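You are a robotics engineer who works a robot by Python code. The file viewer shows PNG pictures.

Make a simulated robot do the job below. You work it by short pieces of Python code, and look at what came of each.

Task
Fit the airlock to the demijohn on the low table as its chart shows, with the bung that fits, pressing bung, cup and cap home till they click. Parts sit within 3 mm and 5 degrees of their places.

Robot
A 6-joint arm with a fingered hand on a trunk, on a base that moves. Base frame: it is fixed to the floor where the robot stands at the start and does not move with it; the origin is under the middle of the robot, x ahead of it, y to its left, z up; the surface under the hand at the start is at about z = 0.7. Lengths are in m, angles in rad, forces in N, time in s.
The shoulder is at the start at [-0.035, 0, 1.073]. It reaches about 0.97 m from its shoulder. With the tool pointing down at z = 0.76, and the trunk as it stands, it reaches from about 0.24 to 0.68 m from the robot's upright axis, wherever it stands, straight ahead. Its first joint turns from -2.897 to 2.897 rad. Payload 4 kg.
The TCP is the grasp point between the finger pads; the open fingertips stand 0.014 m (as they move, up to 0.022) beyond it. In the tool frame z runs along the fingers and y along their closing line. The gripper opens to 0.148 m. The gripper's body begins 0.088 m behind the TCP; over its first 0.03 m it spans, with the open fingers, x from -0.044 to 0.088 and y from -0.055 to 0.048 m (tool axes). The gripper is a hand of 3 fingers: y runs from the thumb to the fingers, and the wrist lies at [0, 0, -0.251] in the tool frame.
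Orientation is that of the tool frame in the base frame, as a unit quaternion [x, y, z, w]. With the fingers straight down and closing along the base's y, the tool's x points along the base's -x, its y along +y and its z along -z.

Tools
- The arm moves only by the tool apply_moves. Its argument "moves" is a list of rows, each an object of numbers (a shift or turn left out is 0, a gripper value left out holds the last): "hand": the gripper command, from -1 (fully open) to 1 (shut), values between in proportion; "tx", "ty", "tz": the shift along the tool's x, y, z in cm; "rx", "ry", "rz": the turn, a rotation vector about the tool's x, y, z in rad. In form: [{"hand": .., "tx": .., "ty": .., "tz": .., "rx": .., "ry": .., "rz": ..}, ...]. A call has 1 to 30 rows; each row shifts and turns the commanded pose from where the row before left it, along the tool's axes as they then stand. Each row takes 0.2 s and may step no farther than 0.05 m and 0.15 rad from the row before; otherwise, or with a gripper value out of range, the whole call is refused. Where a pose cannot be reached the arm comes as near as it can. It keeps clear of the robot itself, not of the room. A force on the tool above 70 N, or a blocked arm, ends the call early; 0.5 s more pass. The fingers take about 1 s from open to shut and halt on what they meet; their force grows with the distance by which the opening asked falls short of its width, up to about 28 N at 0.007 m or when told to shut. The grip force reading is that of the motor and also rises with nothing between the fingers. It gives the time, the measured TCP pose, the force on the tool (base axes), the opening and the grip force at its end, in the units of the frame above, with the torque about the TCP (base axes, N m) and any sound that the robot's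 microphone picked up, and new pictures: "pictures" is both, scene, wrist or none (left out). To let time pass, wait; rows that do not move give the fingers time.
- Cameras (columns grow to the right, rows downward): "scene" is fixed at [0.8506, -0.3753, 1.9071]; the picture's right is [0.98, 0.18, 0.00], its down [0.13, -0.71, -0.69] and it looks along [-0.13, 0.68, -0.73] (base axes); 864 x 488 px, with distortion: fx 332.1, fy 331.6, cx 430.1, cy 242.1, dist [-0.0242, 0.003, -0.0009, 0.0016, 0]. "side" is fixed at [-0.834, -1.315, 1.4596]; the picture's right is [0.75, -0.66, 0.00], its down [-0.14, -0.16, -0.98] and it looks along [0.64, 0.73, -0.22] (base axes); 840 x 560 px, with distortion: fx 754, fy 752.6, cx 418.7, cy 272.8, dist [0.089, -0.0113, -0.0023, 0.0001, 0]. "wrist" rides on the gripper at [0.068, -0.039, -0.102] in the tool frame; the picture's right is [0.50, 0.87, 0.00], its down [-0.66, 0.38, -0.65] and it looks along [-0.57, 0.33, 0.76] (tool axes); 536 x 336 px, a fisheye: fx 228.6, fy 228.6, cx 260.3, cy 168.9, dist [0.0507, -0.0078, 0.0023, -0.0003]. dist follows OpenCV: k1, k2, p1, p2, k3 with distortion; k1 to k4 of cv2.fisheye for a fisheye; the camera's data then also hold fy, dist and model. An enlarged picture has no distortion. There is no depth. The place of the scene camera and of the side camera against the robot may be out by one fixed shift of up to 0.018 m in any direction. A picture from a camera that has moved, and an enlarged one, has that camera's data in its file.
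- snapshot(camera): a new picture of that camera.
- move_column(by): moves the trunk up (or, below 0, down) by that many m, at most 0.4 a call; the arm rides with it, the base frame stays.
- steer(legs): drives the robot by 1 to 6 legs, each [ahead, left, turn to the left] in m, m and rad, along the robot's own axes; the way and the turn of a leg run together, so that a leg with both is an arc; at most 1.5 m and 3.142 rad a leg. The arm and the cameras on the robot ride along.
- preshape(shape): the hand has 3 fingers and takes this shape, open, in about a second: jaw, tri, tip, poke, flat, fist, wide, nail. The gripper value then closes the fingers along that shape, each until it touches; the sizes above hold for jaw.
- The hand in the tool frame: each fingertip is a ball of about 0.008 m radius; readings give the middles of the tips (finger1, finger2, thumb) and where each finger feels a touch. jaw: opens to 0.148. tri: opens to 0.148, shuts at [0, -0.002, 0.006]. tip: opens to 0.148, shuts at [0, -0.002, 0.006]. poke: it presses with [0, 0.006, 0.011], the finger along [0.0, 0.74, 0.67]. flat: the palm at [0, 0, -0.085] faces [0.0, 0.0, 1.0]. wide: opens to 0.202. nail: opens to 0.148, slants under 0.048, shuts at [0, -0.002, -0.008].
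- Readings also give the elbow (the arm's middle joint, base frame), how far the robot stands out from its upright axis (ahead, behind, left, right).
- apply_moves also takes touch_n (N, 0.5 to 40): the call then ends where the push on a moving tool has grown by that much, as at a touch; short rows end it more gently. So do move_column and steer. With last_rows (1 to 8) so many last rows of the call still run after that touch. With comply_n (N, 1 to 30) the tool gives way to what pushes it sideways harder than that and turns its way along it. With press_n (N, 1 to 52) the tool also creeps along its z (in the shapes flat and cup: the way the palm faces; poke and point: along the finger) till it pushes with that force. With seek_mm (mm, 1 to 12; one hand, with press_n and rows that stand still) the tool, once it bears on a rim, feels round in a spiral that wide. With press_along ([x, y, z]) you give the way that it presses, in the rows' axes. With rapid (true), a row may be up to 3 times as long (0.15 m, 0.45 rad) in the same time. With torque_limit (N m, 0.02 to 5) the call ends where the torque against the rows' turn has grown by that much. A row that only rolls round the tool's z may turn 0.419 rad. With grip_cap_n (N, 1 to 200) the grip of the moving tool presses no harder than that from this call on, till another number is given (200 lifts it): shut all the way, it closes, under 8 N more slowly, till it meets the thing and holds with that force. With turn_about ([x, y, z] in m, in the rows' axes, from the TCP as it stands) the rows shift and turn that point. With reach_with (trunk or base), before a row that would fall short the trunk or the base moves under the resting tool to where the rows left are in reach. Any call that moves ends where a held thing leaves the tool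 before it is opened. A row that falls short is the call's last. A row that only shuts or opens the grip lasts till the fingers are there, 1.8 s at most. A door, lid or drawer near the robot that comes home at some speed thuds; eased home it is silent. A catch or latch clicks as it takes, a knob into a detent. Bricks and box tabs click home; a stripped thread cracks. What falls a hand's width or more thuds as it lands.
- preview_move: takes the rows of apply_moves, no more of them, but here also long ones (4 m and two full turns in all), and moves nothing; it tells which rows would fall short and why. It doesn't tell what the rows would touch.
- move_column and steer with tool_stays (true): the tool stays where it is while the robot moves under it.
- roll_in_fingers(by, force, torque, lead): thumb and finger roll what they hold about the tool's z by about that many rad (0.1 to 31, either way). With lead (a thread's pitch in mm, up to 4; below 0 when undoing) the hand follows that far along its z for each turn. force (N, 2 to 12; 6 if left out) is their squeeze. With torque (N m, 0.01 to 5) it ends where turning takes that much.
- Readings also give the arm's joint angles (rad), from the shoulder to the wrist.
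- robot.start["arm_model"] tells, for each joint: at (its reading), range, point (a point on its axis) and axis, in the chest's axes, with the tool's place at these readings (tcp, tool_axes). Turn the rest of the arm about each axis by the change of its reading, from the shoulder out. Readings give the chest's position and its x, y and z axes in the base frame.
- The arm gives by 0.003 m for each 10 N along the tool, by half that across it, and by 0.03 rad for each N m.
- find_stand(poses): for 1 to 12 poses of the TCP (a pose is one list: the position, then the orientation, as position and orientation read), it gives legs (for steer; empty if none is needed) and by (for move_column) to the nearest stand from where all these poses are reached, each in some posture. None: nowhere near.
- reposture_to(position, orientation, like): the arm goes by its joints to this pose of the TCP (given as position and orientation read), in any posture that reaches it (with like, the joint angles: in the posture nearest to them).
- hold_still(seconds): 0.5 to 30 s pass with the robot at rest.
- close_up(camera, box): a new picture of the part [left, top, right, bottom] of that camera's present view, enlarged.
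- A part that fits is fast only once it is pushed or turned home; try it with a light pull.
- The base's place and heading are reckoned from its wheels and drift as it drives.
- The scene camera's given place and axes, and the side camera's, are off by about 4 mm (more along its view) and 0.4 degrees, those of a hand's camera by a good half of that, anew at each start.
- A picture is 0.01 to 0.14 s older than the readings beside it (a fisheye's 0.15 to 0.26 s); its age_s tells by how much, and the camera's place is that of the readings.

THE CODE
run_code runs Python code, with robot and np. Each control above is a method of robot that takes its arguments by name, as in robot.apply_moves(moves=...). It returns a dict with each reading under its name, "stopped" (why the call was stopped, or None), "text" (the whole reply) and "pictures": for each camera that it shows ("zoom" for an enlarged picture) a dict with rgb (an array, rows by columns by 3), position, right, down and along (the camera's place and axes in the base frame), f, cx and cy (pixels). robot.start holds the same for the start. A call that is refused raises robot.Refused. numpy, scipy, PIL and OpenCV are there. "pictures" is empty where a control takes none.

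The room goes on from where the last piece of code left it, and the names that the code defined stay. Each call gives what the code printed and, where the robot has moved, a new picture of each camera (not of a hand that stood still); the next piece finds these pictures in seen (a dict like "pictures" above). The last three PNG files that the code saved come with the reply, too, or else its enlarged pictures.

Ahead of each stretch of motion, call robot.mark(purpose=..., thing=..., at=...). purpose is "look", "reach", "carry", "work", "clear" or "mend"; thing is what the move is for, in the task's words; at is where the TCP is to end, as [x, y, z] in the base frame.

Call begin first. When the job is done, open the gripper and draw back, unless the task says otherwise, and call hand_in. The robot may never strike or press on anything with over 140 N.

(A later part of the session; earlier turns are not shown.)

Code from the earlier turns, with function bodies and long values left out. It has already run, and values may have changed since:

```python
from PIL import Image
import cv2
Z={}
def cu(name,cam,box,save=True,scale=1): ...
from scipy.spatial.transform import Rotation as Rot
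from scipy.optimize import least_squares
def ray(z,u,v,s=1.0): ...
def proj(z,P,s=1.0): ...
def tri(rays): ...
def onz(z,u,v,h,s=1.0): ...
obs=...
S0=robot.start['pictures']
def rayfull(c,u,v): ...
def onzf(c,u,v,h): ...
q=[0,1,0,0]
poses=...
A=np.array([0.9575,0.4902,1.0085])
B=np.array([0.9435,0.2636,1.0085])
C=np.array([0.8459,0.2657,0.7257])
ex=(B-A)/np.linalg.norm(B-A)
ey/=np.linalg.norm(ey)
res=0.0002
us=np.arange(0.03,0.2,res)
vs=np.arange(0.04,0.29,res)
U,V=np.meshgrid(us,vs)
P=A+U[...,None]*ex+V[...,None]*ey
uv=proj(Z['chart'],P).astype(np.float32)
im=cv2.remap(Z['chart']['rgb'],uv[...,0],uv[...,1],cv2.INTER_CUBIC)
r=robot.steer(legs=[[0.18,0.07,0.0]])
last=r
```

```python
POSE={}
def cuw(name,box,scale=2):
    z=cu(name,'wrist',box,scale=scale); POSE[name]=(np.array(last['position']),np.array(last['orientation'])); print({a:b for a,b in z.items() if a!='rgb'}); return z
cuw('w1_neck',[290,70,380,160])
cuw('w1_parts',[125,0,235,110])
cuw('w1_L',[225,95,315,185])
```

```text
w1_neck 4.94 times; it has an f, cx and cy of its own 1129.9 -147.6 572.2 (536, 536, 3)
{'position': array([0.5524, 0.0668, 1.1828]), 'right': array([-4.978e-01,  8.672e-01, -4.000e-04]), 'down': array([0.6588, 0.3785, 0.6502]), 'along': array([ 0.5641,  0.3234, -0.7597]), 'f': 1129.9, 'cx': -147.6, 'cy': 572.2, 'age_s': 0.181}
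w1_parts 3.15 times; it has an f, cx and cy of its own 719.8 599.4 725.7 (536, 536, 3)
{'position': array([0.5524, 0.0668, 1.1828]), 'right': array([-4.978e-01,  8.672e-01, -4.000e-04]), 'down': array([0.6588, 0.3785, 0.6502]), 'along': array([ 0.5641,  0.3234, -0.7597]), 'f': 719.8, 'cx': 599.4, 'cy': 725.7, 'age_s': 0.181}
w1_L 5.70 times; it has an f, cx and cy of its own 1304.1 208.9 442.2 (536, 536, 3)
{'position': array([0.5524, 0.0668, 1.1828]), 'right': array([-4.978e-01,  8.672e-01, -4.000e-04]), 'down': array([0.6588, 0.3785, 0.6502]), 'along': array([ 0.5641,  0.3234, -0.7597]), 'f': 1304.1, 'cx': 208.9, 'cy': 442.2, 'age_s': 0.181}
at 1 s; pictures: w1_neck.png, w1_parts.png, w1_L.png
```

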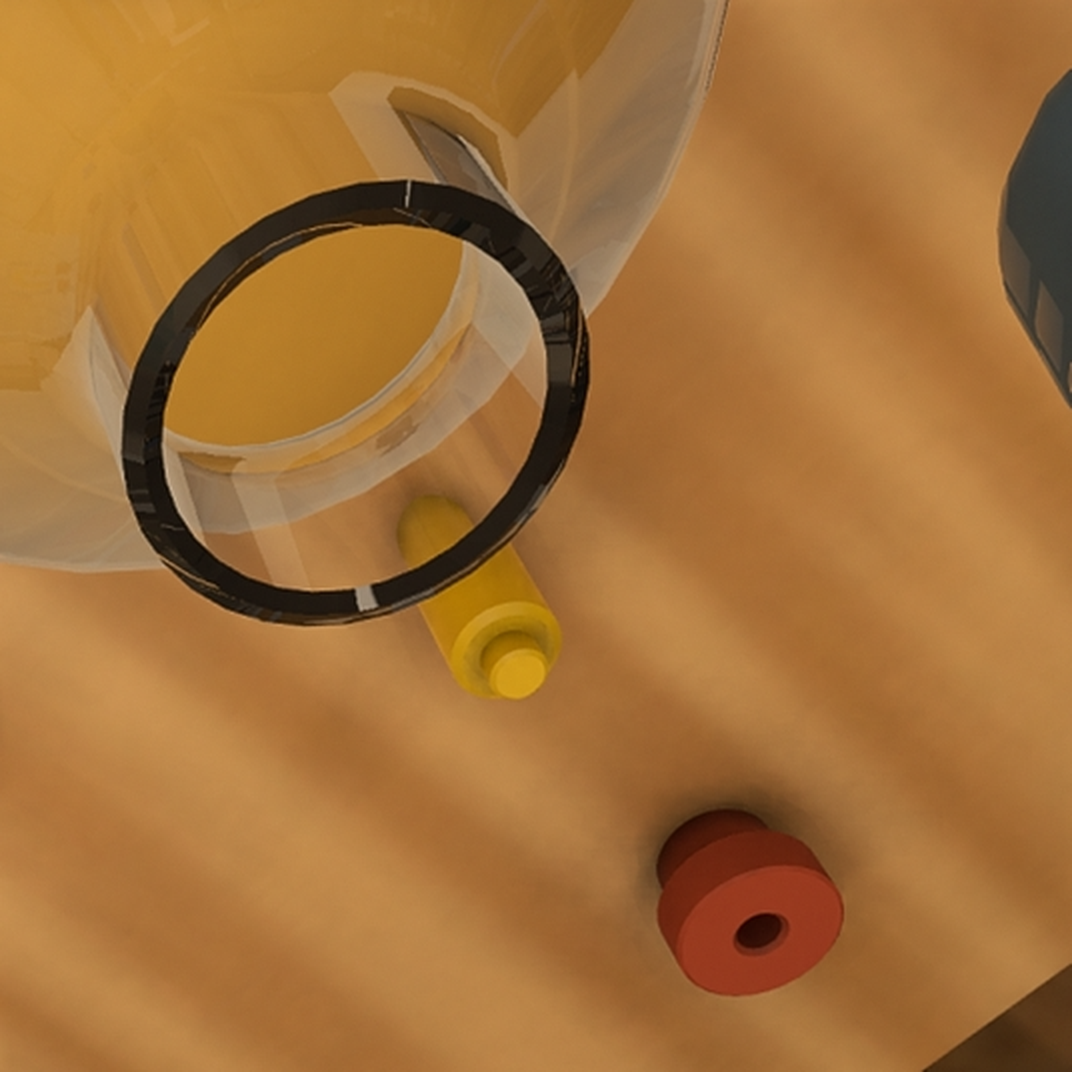

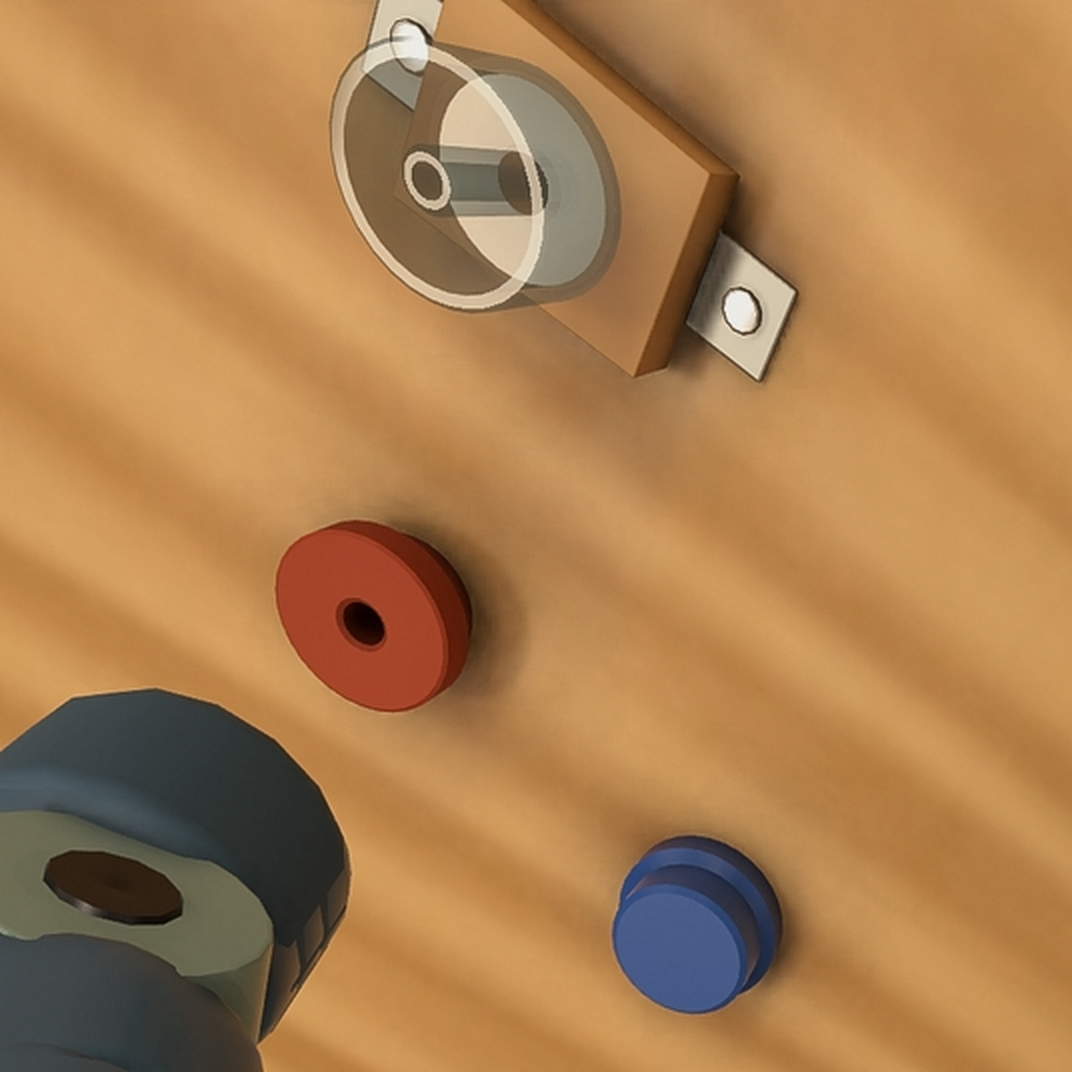

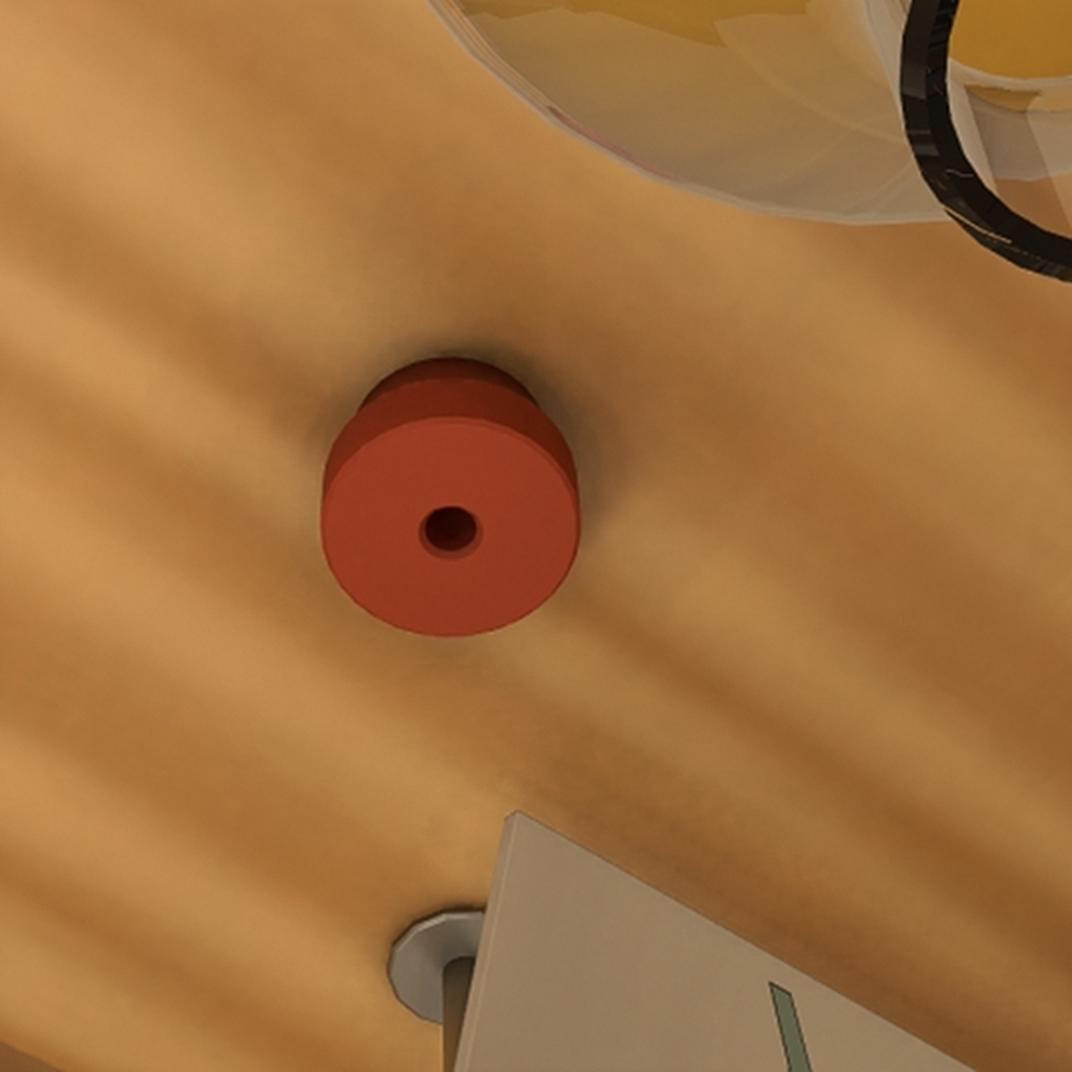

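```python
POSE['w_all']=(np.array(robot.start['position']),np.array(robot.start['orientation']))
OB=[]  # (pic, point, u, v, scale, sigma_px(in zoom px))
for k,o in obs.items():
    for n,u,v in o: OB.append((n,k,u,v,1.5,1.0))
OB+=[('w1_neck','neck',356,406,2,1.5),('w1_neck','bell',518,673,2,1),('w1_neck','bS',761,933,2,1),
     ('w1_parts','bM',362,623.5,2,1),('w1_parts','cap',677,950,2,1),('w1_parts','cup',438,175,2,1.5),('w1_parts','tube',427,180,2,1),
     ('w1_parts','screw',409,45,2,1.5),('w1_parts','screw2',742,311,2,1.5),('w1_L','bL',451,532,2,1),
     ('s_parts','tube',513,297,1.5,1.5),('c_parts','tube',315,367,1.5,1.5)]
def camtype(n):
    p=np.array(Z[n]['position'])
    if np.linalg.norm(p-S0['scene']['position'])<1e-3: return 'scene'
    if np.linalg.norm(p-S0['side']['position'])<1e-3: return 'side'
    return 'wrist'
CAL=np.zeros(21)
def corr(z,x,name=None,pose=None,extra=None):
    p=np.array(z['position'],float); M=np.stack([z['right'],z['down'],z['along']],1)
    if np.linalg.norm(p-S0['scene']['position'])<1e-3: p=p+x[0:3]; M=Rot.from_rotvec(x[3:6]).as_matrix()@M
    elif np.linalg.norm(p-S0['side']['position'])<1e-3: p=p+x[6:9]; M=Rot.from_rotvec(x[9:12]).as_matrix()@M
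    else:
        p=p+M@x[12:15]; M=M@Rot.from_rotvec(x[15:18]).as_matrix()
        if name=='w_all':
            Rz=Rot.from_rotvec([0,0,x[20]]).as_matrix(); p=Rz@p+np.array([x[18],x[19],0]); M=Rz@M
        if extra is not None:
            p=p+extra[:3]; M=Rot.from_rotvec(extra[3:]).as_matrix()@M
    return dict(position=p,right=M[:,0],down=M[:,1],along=M[:,2],f=z['f'],cx=z['cx'],cy=z['cy'])
SIG=np.array([.008]*3+[.006]*3+[.008]*3+[.006]*3+[.002]*3+[.0035]*3+[.004,.004,.005])
PT={}
def bundle(extra_res=None,verbose=True):
    global CAL
    names=sorted({o[1] for o in OB})
    groups=sorted({tuple(np.round(Z[o[0]]['position'],4)) for o in OB if camtype(o[0])=='wrist'})
    P0=[]
    for k in names:
        P0.append(PT[k] if k in PT else tri([ray(Z[n],u,v,s) for n,kk,u,v,s,_ in OB if kk==k])[0])
    x0=np.concatenate([CAL,np.zeros(6*len(groups)),np.ravel(P0)])
    ng=21+6*len(groups)
    def f(x):
        P=dict(zip(names,x[ng:].reshape(-1,3))); out=[]
        cs={}
        for n,k,u,v,s,sg in OB:
            if n not in cs:
                ex=None
                if camtype(n)=='wrist':
                    i=groups.index(tuple(np.round(Z[n]['position'],4))); ex=x[21+6*i:27+6*i]
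                cs[n]=corr(Z[n],x,n,extra=ex)
            out+=list((proj(cs[n],P[k],s)-[u,v])/s/sg)
        out+=list(x[:21]/SIG)
        out+=list((x[21:ng].reshape(-1,6)/([.0002]*3+[.0007]*3)).ravel())
        out+=[(P['bS'][2]-P['bM'][2])/.0003,(P['bL'][2]-P['bM'][2])/.0003,(P['screw'][2]-P['screw2'][2])/.0003]
        if extra_res: out+=list(extra_res(P))
        return np.array(out)
    s=least_squares(f,x0,x_scale=1e-3)
    CAL=s.x[:21]; cov=np.linalg.inv(s.jac.T@s.jac); sd=np.sqrt(np.diag(cov))
    for i,k in enumerate(names):
        PT[k]=s.x[ng+3*i:ng+3*i+3]
        if verbose: print(k,PT[k].round(4),(1000*sd[ng+3*i:ng+3*i+3]).round(1))
    if verbose:
        print('cal',(CAL*1000).round(1)); print('cost',2*s.cost,len(s.fun)-len(s.x))
        rr=s.fun[:2*len(OB)].reshape(-1,2)
        print([(o[0],o[1],r_.round(1).tolist()) for o,r_ in zip(OB,rr) if np.abs(r_).max()>1.5])
    return s
s=bundle()
```

```text
bL [0.8025 0.2193 0.7322] [2.7 2.7 2.9]
bM [ 0.7409 -0.0895  0.7322] [2.5 2.3 2.9]
bS [0.7016 0.4506 0.7322] [2.6 3.4 2.9]
bell [0.6703 0.3329 0.7582] [2.5 3.1 3.4]
cap [0.7887 0.0123 0.7312] [2.5 2.3 2.9]
cup [ 0.6235 -0.0686  0.7924] [2.3 2.2 2.7]
neck [0.5975 0.1669 0.9681] [2.1 2.2 2.3]
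screw [ 0.6193 -0.1104  0.7019] [2.4 2.3 2.9]
screw2 [ 0.6283 -0.0261  0.7019] [2.4 2.3 2.9]
tube [ 0.6239 -0.0681  0.7986] [2.2 2.2 2.7]
cal [10.1  1.8  5.2  2.8 -3.6 -2.8  3.8 -2.8  3.8  0.9  0.  -3.3  0.5 -0.9
 -0.  -4.8  1.3  2.1  7.6  1.9 -1.1]
cost 21.66141236986976 47
[]
at 1 s; pictures: none, as the robot has not moved
```

```python
R0=Rot.from_quat([0,1,0,0])
def Ryaw(deg): return Rot.from_euler('z',deg,degrees=True)*R0
def hv(w): return float(np.clip(1-w/0.074,-1,1))
HAND=-1.0
def cur(): return np.array(last['position'],float),Rot.from_quat(last['orientation'])
def rows_from(poses,p=None,R=None):
    if p is None: p,R=cur()
    rows=[]
    for q,Q,h in poses:
        d=R.inv().apply(np.array(q)-p)*100; w=(R.inv()*Q).as_rotvec()
        row=dict(tx=float(d[0]),ty=float(d[1]),tz=float(d[2]),rx=float(w[0]),ry=float(w[1]),rz=float(w[2]))
        if h is not None: row['hand']=float(h)
        rows.append(row); p=np.array(q);R=Q
    return rows
def bez(pts,n=400):
    t=np.linspace(0,1,n)[:,None]; P=[np.array(p,float)[None,:]+0*t for p in pts]
    while len(P)>1: P=[(1-t)*a+t*b for a,b in zip(P[:-1],P[1:])]
    return P[0]
def plan(ctrl,Rg=None,hand=None,vmax=0.04,nmin=3,hspan=(0,0.8),rspan=(0,0.9),curve=None,start=None):
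    p,R=cur() if start is None else start
    C=bez([p]+list(ctrl)) if curve is None else curve
    L=np.concatenate([[0],np.cumsum(np.linalg.norm(np.diff(C,axis=0),axis=1))])
    if Rg is None: Rg=R
    w=(R.inv()*Rg).as_rotvec()
    for n in range(nmin,31):
        t=np.arange(1,n+1)/n
        tt=np.linspace(0,1,1001); v=np.minimum(1,np.minimum(tt,1-tt)/0.3); v=np.sin(v*np.pi/2); cs=np.cumsum(v); cs/=cs[-1]
        s=np.interp(t,tt,cs)
        sm=lambda a,b:(lambda u:u*u*(3-2*u))(np.clip((s-a)/(b-a),0,1))
        sr=sm(*rspan)
        if np.max(np.diff(np.r_[0,s]))*L[-1]<=vmax and np.max(np.diff(np.r_[0,sr]))*np.linalg.norm(w)<=0.14: break
    sh=sm(*hspan)
    poses=[]
    for i in range(n):
        q=np.array([np.interp(s[i]*L[-1],L,C[:,k]) for k in range(3)])
        poses.append((q,R*Rot.from_rotvec(w*sr[i]),None if hand is None else HAND+(hand-HAND)*sh[i]))
    return poses
def run(rows,**kw):
    global last,HAND
    last=robot.apply_moves(moves=rows,**kw)
    for r_ in rows:
        if 'hand' in r_: HAND=r_['hand']
    print(last['text'])
    p,R=cur(); print('tilt/yaw deg',np.degrees((R*R0.inv()).as_rotvec()).round(2))
    return last
tg=np.array([PT['bM'][0],PT['bM'][1],0.785])
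ps=plan([[tg[0],tg[1],1.03],tg],Ryaw(-30),hv(0.08))
rows=rows_from(ps); print(len(rows))
print(robot.preview_move(moves=rows)['text'])
robot.mark(purpose='reach',thing='bung that fits',at=[0.741,-0.0895,0.731])
run(rows); print('target',tg)
```

```text
14
every row is in reach
fingertips at the last pose, as now bent (base frame): [[0.698, -0.019, 0.78], [0.82, -0.09, 0.78], [0.697, -0.161, 0.779]]
clock: 4.6
position: [0.7391, -0.0902, 0.786]
orientation: [0.259, 0.966, 0.001, 0.0]
force: [-1.2, -0.6, 0.7]
moment: [0.0, -0.03, -0.03]
grip_width: 0.0789
gripper_force: 0.1
shape: jaw
fingertips: [[0.041, 0.0242, 0.0062], [-0.041, 0.0244, 0.0061], [-0.0006, -0.0479, 0.0052]]
joint angles: [0.264, 0.838, 0.0, 1.312, 0.065, 0.829, -1.353]
elbow: [0.4706, -0.0119, 1.2419]
joints allow a turn about the tool's z of: [4.363, -1.571]
trunk travel left (down, up): [-0.225, 0.092]
robot x, y, heading: [0.1785, 0.0728, 0.005]
stands out: [0.638, 0.302, 0.347, 0.26]
chest position: [0.1144, 0.0708, 1.0765]
chest axes: [[0.9857, -0.002, -0.1686], [0.0021, 1.0, 0.0], [0.1686, -0.0004, 0.9857]]
tilt/yaw deg [  0.12   0.   -30.02]
target [ 0.74085359 -0.08949079  0.785     ]
at 5 s; pictures: scene, wrist, side
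```

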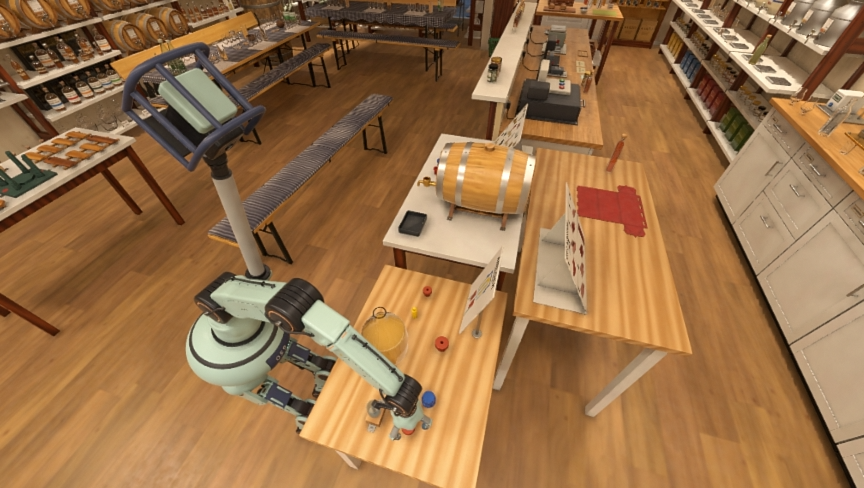

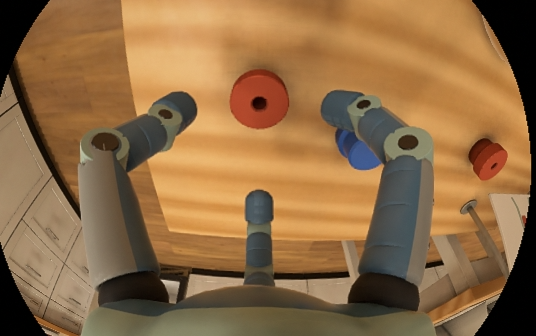

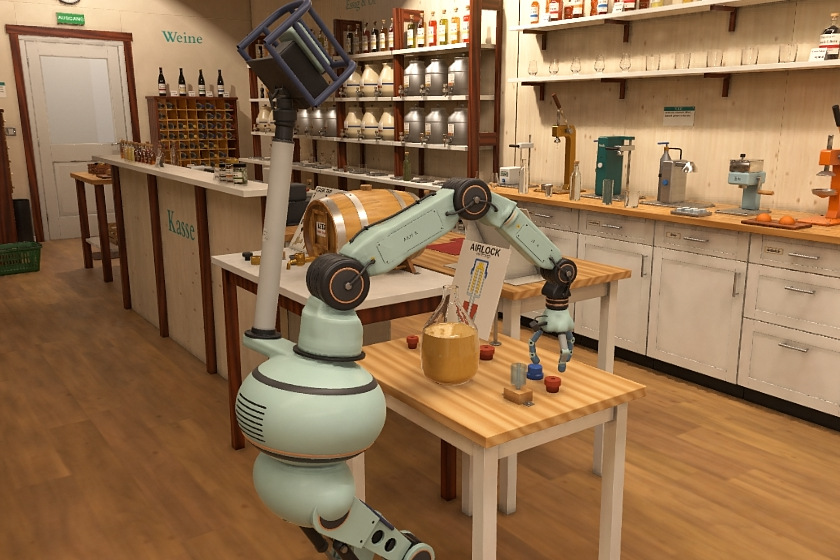

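```python
cuw('w2_bM',[220,60,300,140])
cuw('w2_L',[445,120,525,200])
cu('s2_hand','side',[490,305,610,400],scale=1.5)
```

```text
w2_bM 6.06 times; it has an f, cx and cy of its own 1384.3 270.1 712.0 (536, 536, 3)
{'position': array([ 0.6603, -0.0901,  0.8883]), 'right': array([0.0019, 1.    , 0.0046]), 'down': array([ 0.7557, -0.0044,  0.6548]), 'along': array([ 0.6548,  0.0021, -0.7557]), 'f': 1384.3, 'cx': 270.1, 'cy': 712.0, 'age_s': 0.187}
w2_L 2.32 times; it has an f, cx and cy of its own 529.3 -529.9 304.7 (536, 536, 3)
{'position': array([ 0.6603, -0.0901,  0.8883]), 'right': array([0.0019, 1.    , 0.0046]), 'down': array([ 0.7557, -0.0044,  0.6548]), 'along': array([ 0.6548,  0.0021, -0.7557]), 'f': 529.3, 'cx': -529.9, 'cy': 304.7, 'age_s': 0.187}
s2_hand 5.94 times; it has an f, cx and cy of its own 4481.0 -356.6 -191.4 (564, 840, 3)
at 5 s; pictures: w2_bM.png, w2_L.png, s2_hand.png
```

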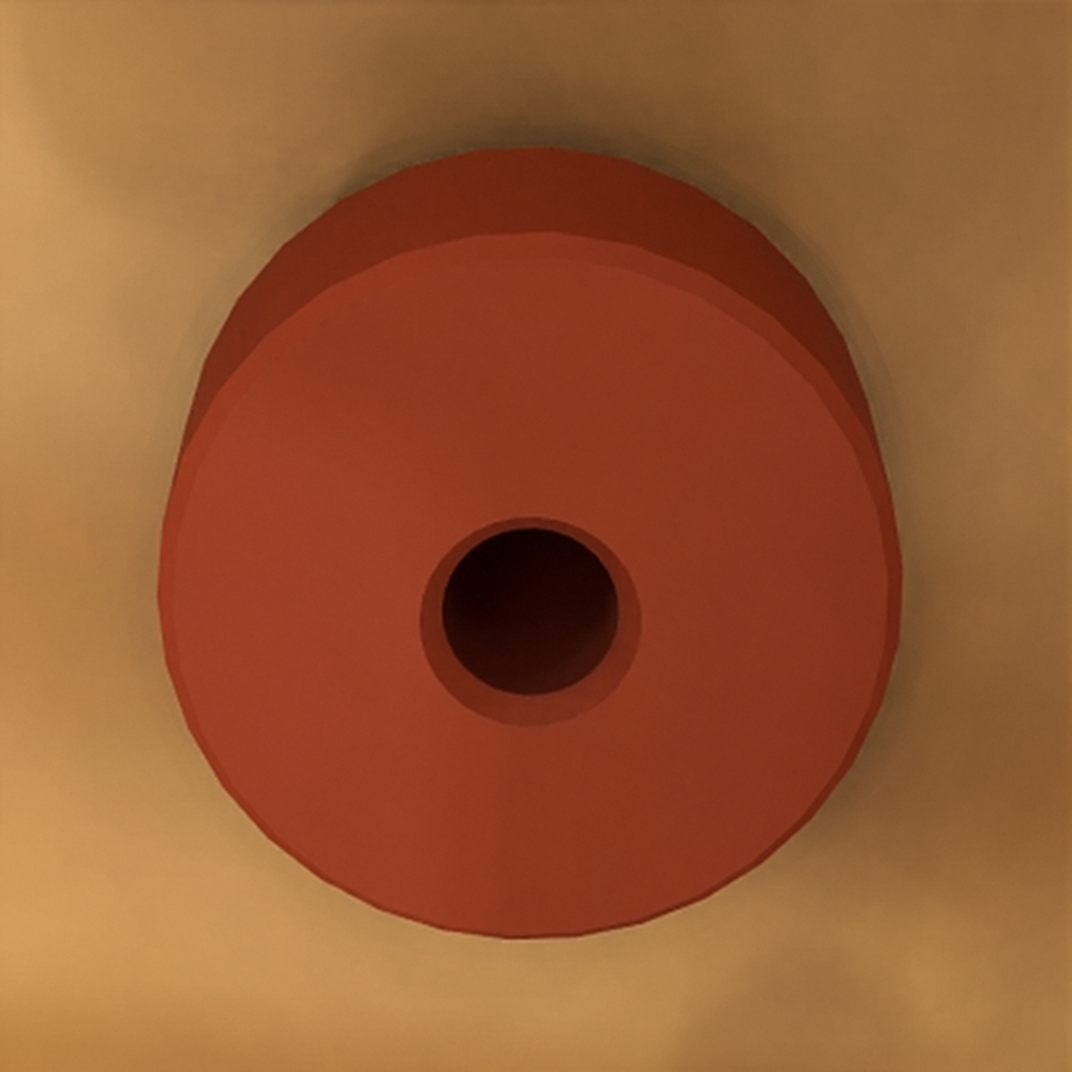

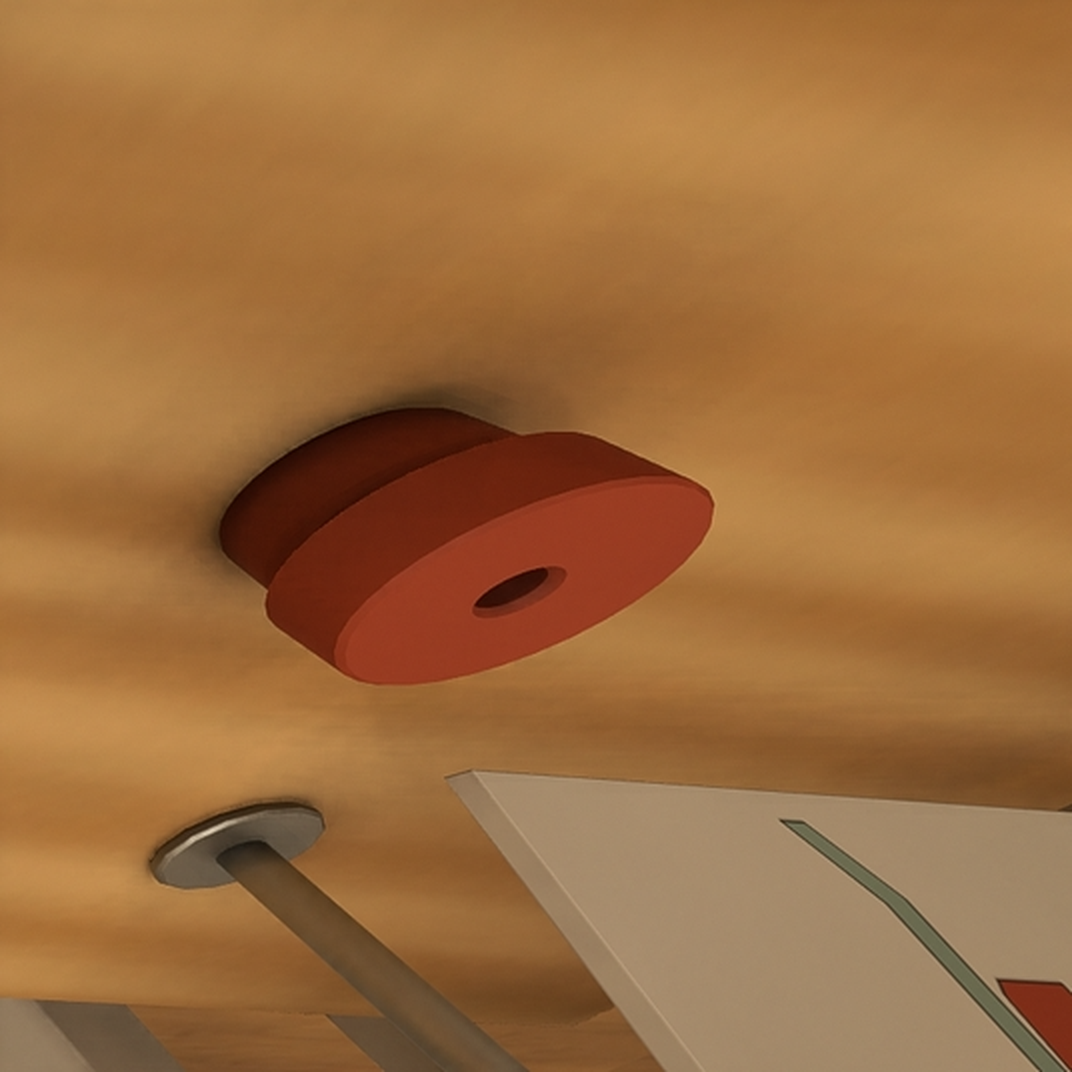

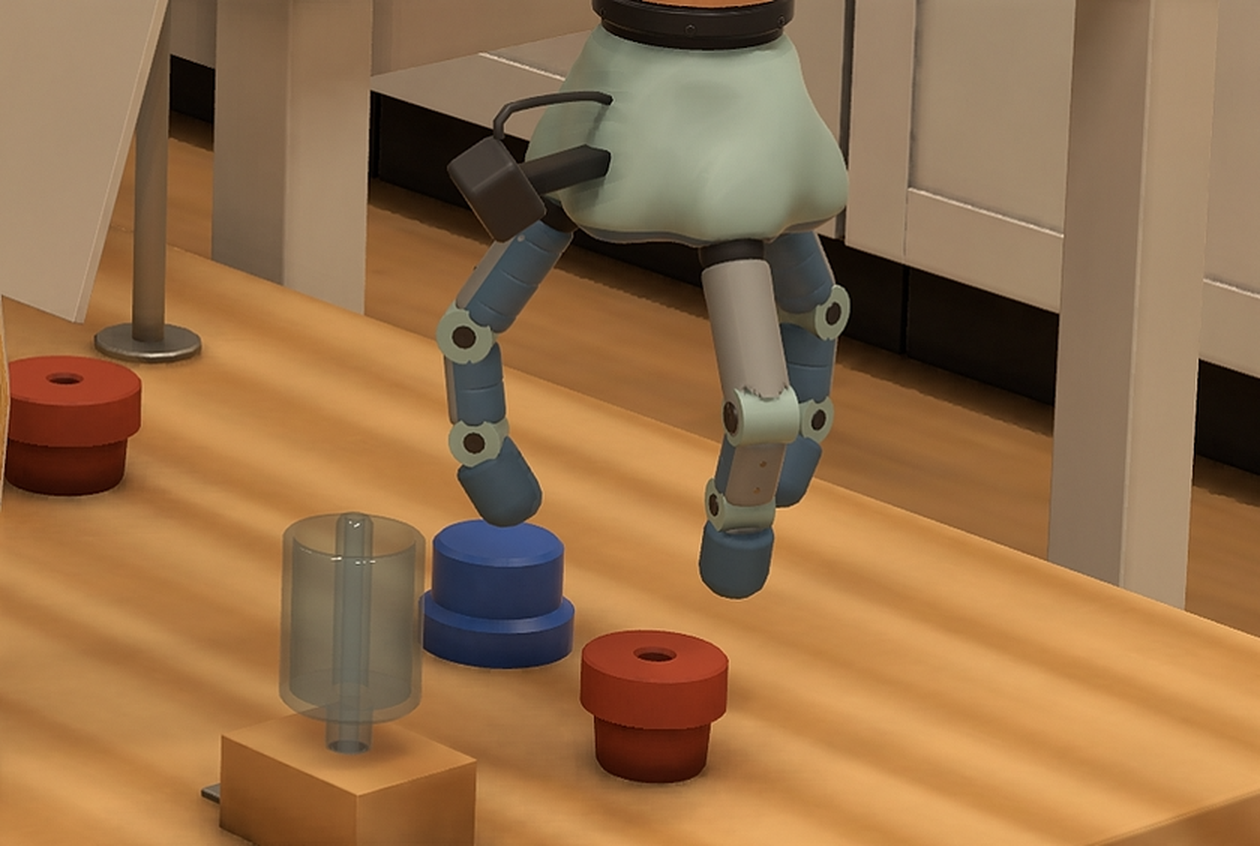

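```python
OB+=[('w2_bM','bM',530.5,622,2,1),('w2_L','bL',519,592,2,1.5),('s2_hand','bM',655,654,1.5,1),('s2_hand','bL',65,378,1.5,1)]
s=bundle()
def C(n): return corr(Z[n],CAL,n)
def circ(P,r,axis=(0,0,1),n=72):
    a=np.array(axis,float);a/=np.linalg.norm(a); e1=np.cross(a,[0,1,0]);e1/=np.linalg.norm(e1);e2=np.cross(a,e1)
    t=np.linspace(0,2*np.pi,n+1)[:,None]
    return np.array(P)+r*(np.cos(t)*e1+np.sin(t)*e2)
def overlay(n,items,scale=2,out=None,crop=None):
    im=cv2.resize(Z[n]['rgb'],None,fx=scale,fy=scale,interpolation=cv2.INTER_CUBIC).copy()
    c=C(n)
    for it in items:
        uv=proj(c,it,scale)
        cv2.polylines(im,[np.round(uv*16).astype(np.int32)],False,(0,255,0),1,cv2.LINE_AA,4)
    if crop: im=im[crop[1]:crop[3],crop[0]:crop[2]]
    Image.fromarray(im).save(out or n+'_ov.png')
def prof(P,pr,axis=(0,0,1)):
    return [circ(np.array(P)+np.array(axis)*dz/1000,d/2000,axis) for dz,d in pr]
BUNG=[(0,42.5),(-1,44.5),(-16,44.5),(-16,35.5),(-36,32),(0,13)]
CUP=[(0,42.4),(0,37),(-50,42.4),(-52,14),(-66,14),(6,9),(-92,9)]
CAP=[(0,38.4),(-2,42.4),(-20,42.4),(-23,50),(-35,50)]
BELL=[(0,11),(-9,12.4),(-11,23.5),(-62,23.5)]
overlay('s_parts',prof(PT['bM'],BUNG)+prof(PT['cup'],CUP)+prof(PT['cap'],CAP),2,crop=(450,330,1350,950))
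overlay('w1_neck',prof(PT['neck'],[(0,45),(0,37)])+prof(PT['bell'],BELL),2)
overlay('w2_bM',prof(PT['bM'],BUNG),2)
```

```text
bL [0.7963 0.2262 0.7328] [2.  1.9 2.1]
bM [ 0.7338 -0.0813  0.7327] [1.7 1.5 2.1]
bS [0.697  0.4575 0.7327] [2.1 2.1 2.2]
bell [0.6656 0.34   0.759 ] [2.  2.2 2.9]
cap [0.782  0.0202 0.7314] [1.9 1.6 2.2]
cup [ 0.6178 -0.06    0.793 ] [1.5 1.4 2.1]
neck [0.5941 0.1748 0.968 ] [1.6 1.6 2.1]
screw [ 0.6129 -0.1016  0.703 ] [1.5 1.4 2.2]
screw2 [ 0.622  -0.0175  0.703 ] [1.6 1.5 2.2]
tube [ 0.6183 -0.0596  0.7992] [1.5 1.4 2.2]
cal [ 9.9  8.8 -0.9  4.5  3.3 -6.5  7.2 13.5  5.7  2.5  4.8 -4.8  8.2  1.1
  1.5  0.8  2.4  7.2  7.8  2.6 -0.9]
cost 61.4663012206765 55
[]
at 5 s; pictures: s_parts_ov.png, w1_neck_ov.png, w2_bM_ov.png
```

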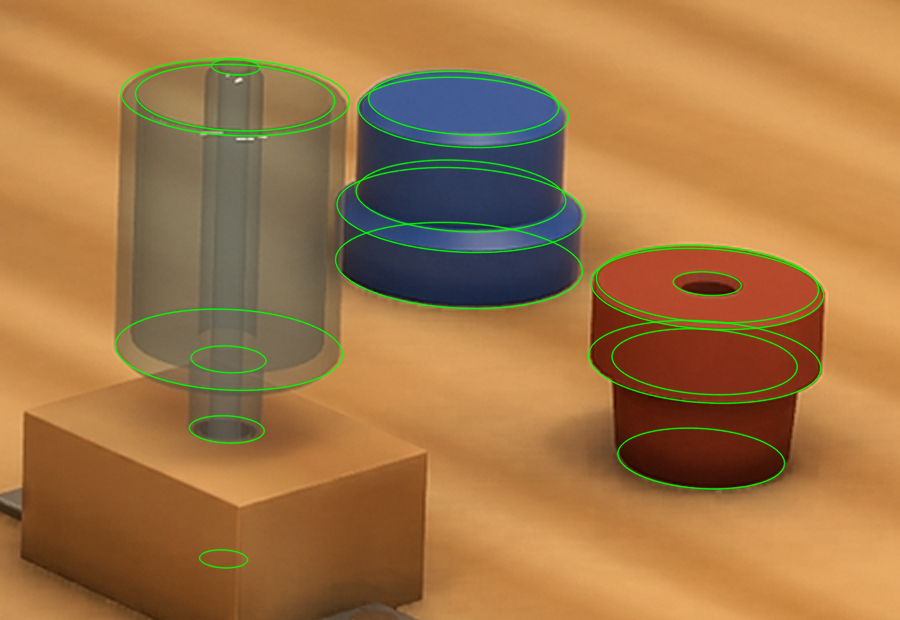

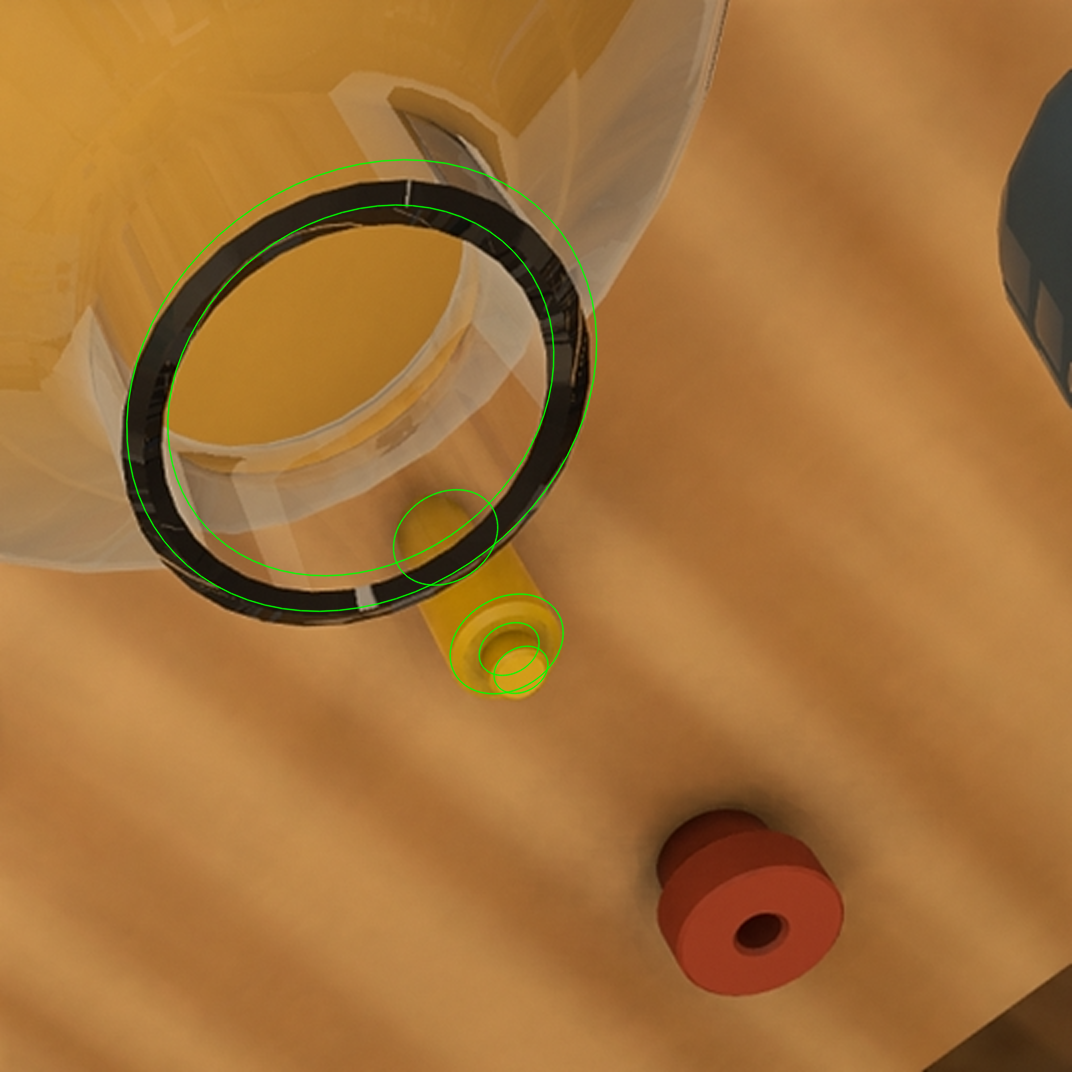

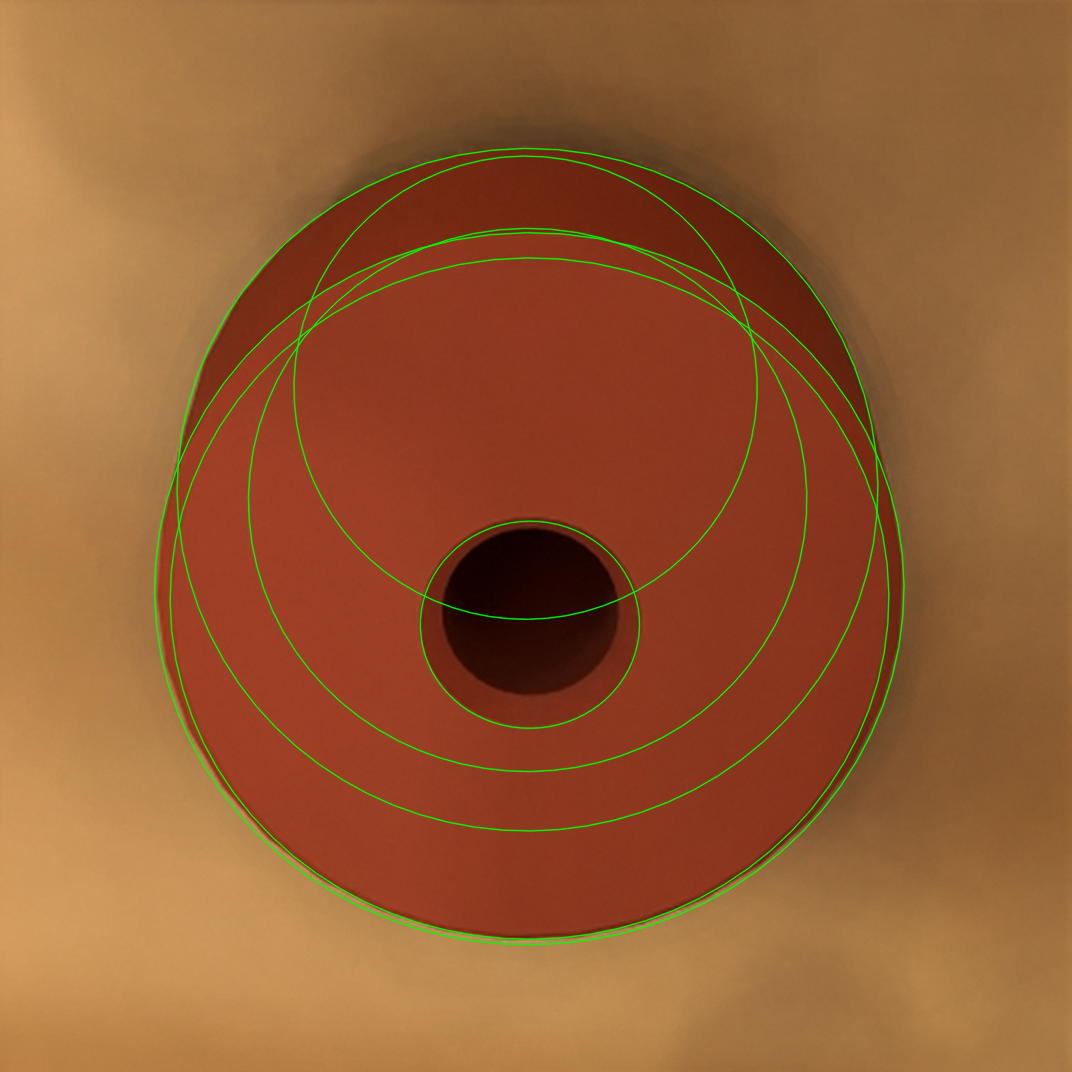

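```python
cuw('w2_fl',[80,80,200,180])
cuw('w2_fr',[318,80,438,180])
cuw('w2_f2',[215,180,305,290])
```

```text
w2_fl 3.11 times; it has an f, cx and cy of its own 711.0 727.2 426.1 (536, 536, 3)
{'position': array([ 0.6603, -0.0901,  0.8883]), 'right': array([0.0019, 1.    , 0.0046]), 'down': array([ 0.7557, -0.0044,  0.6548]), 'along': array([ 0.6548,  0.0021, -0.7557]), 'f': 711.0, 'cx': 727.2, 'cy': 426.1, 'age_s': 0.187}
w2_fr 3.15 times; it has an f, cx and cy of its own 720.4 -185.5 427.0 (536, 536, 3)
{'position': array([ 0.6603, -0.0901,  0.8883]), 'right': array([0.0019, 1.    , 0.0046]), 'down': array([ 0.7557, -0.0044,  0.6548]), 'along': array([ 0.6548,  0.0021, -0.7557]), 'f': 720.4, 'cx': -185.5, 'cy': 427.0, 'age_s': 0.187}
w2_f2 4.38 times; it has an f, cx and cy of its own 1001.8 269.2 -49.0 (536, 536, 3)
{'position': array([ 0.6603, -0.0901,  0.8883]), 'right': array([0.0019, 1.    , 0.0046]), 'down': array([ 0.7557, -0.0044,  0.6548]), 'along': array([ 0.6548,  0.0021, -0.7557]), 'f': 1001.8, 'cx': 269.2, 'cy': -49.0, 'age_s': 0.187}
at 5 s; pictures: w2_fl.png, w2_fr.png, w2_f2.png
```

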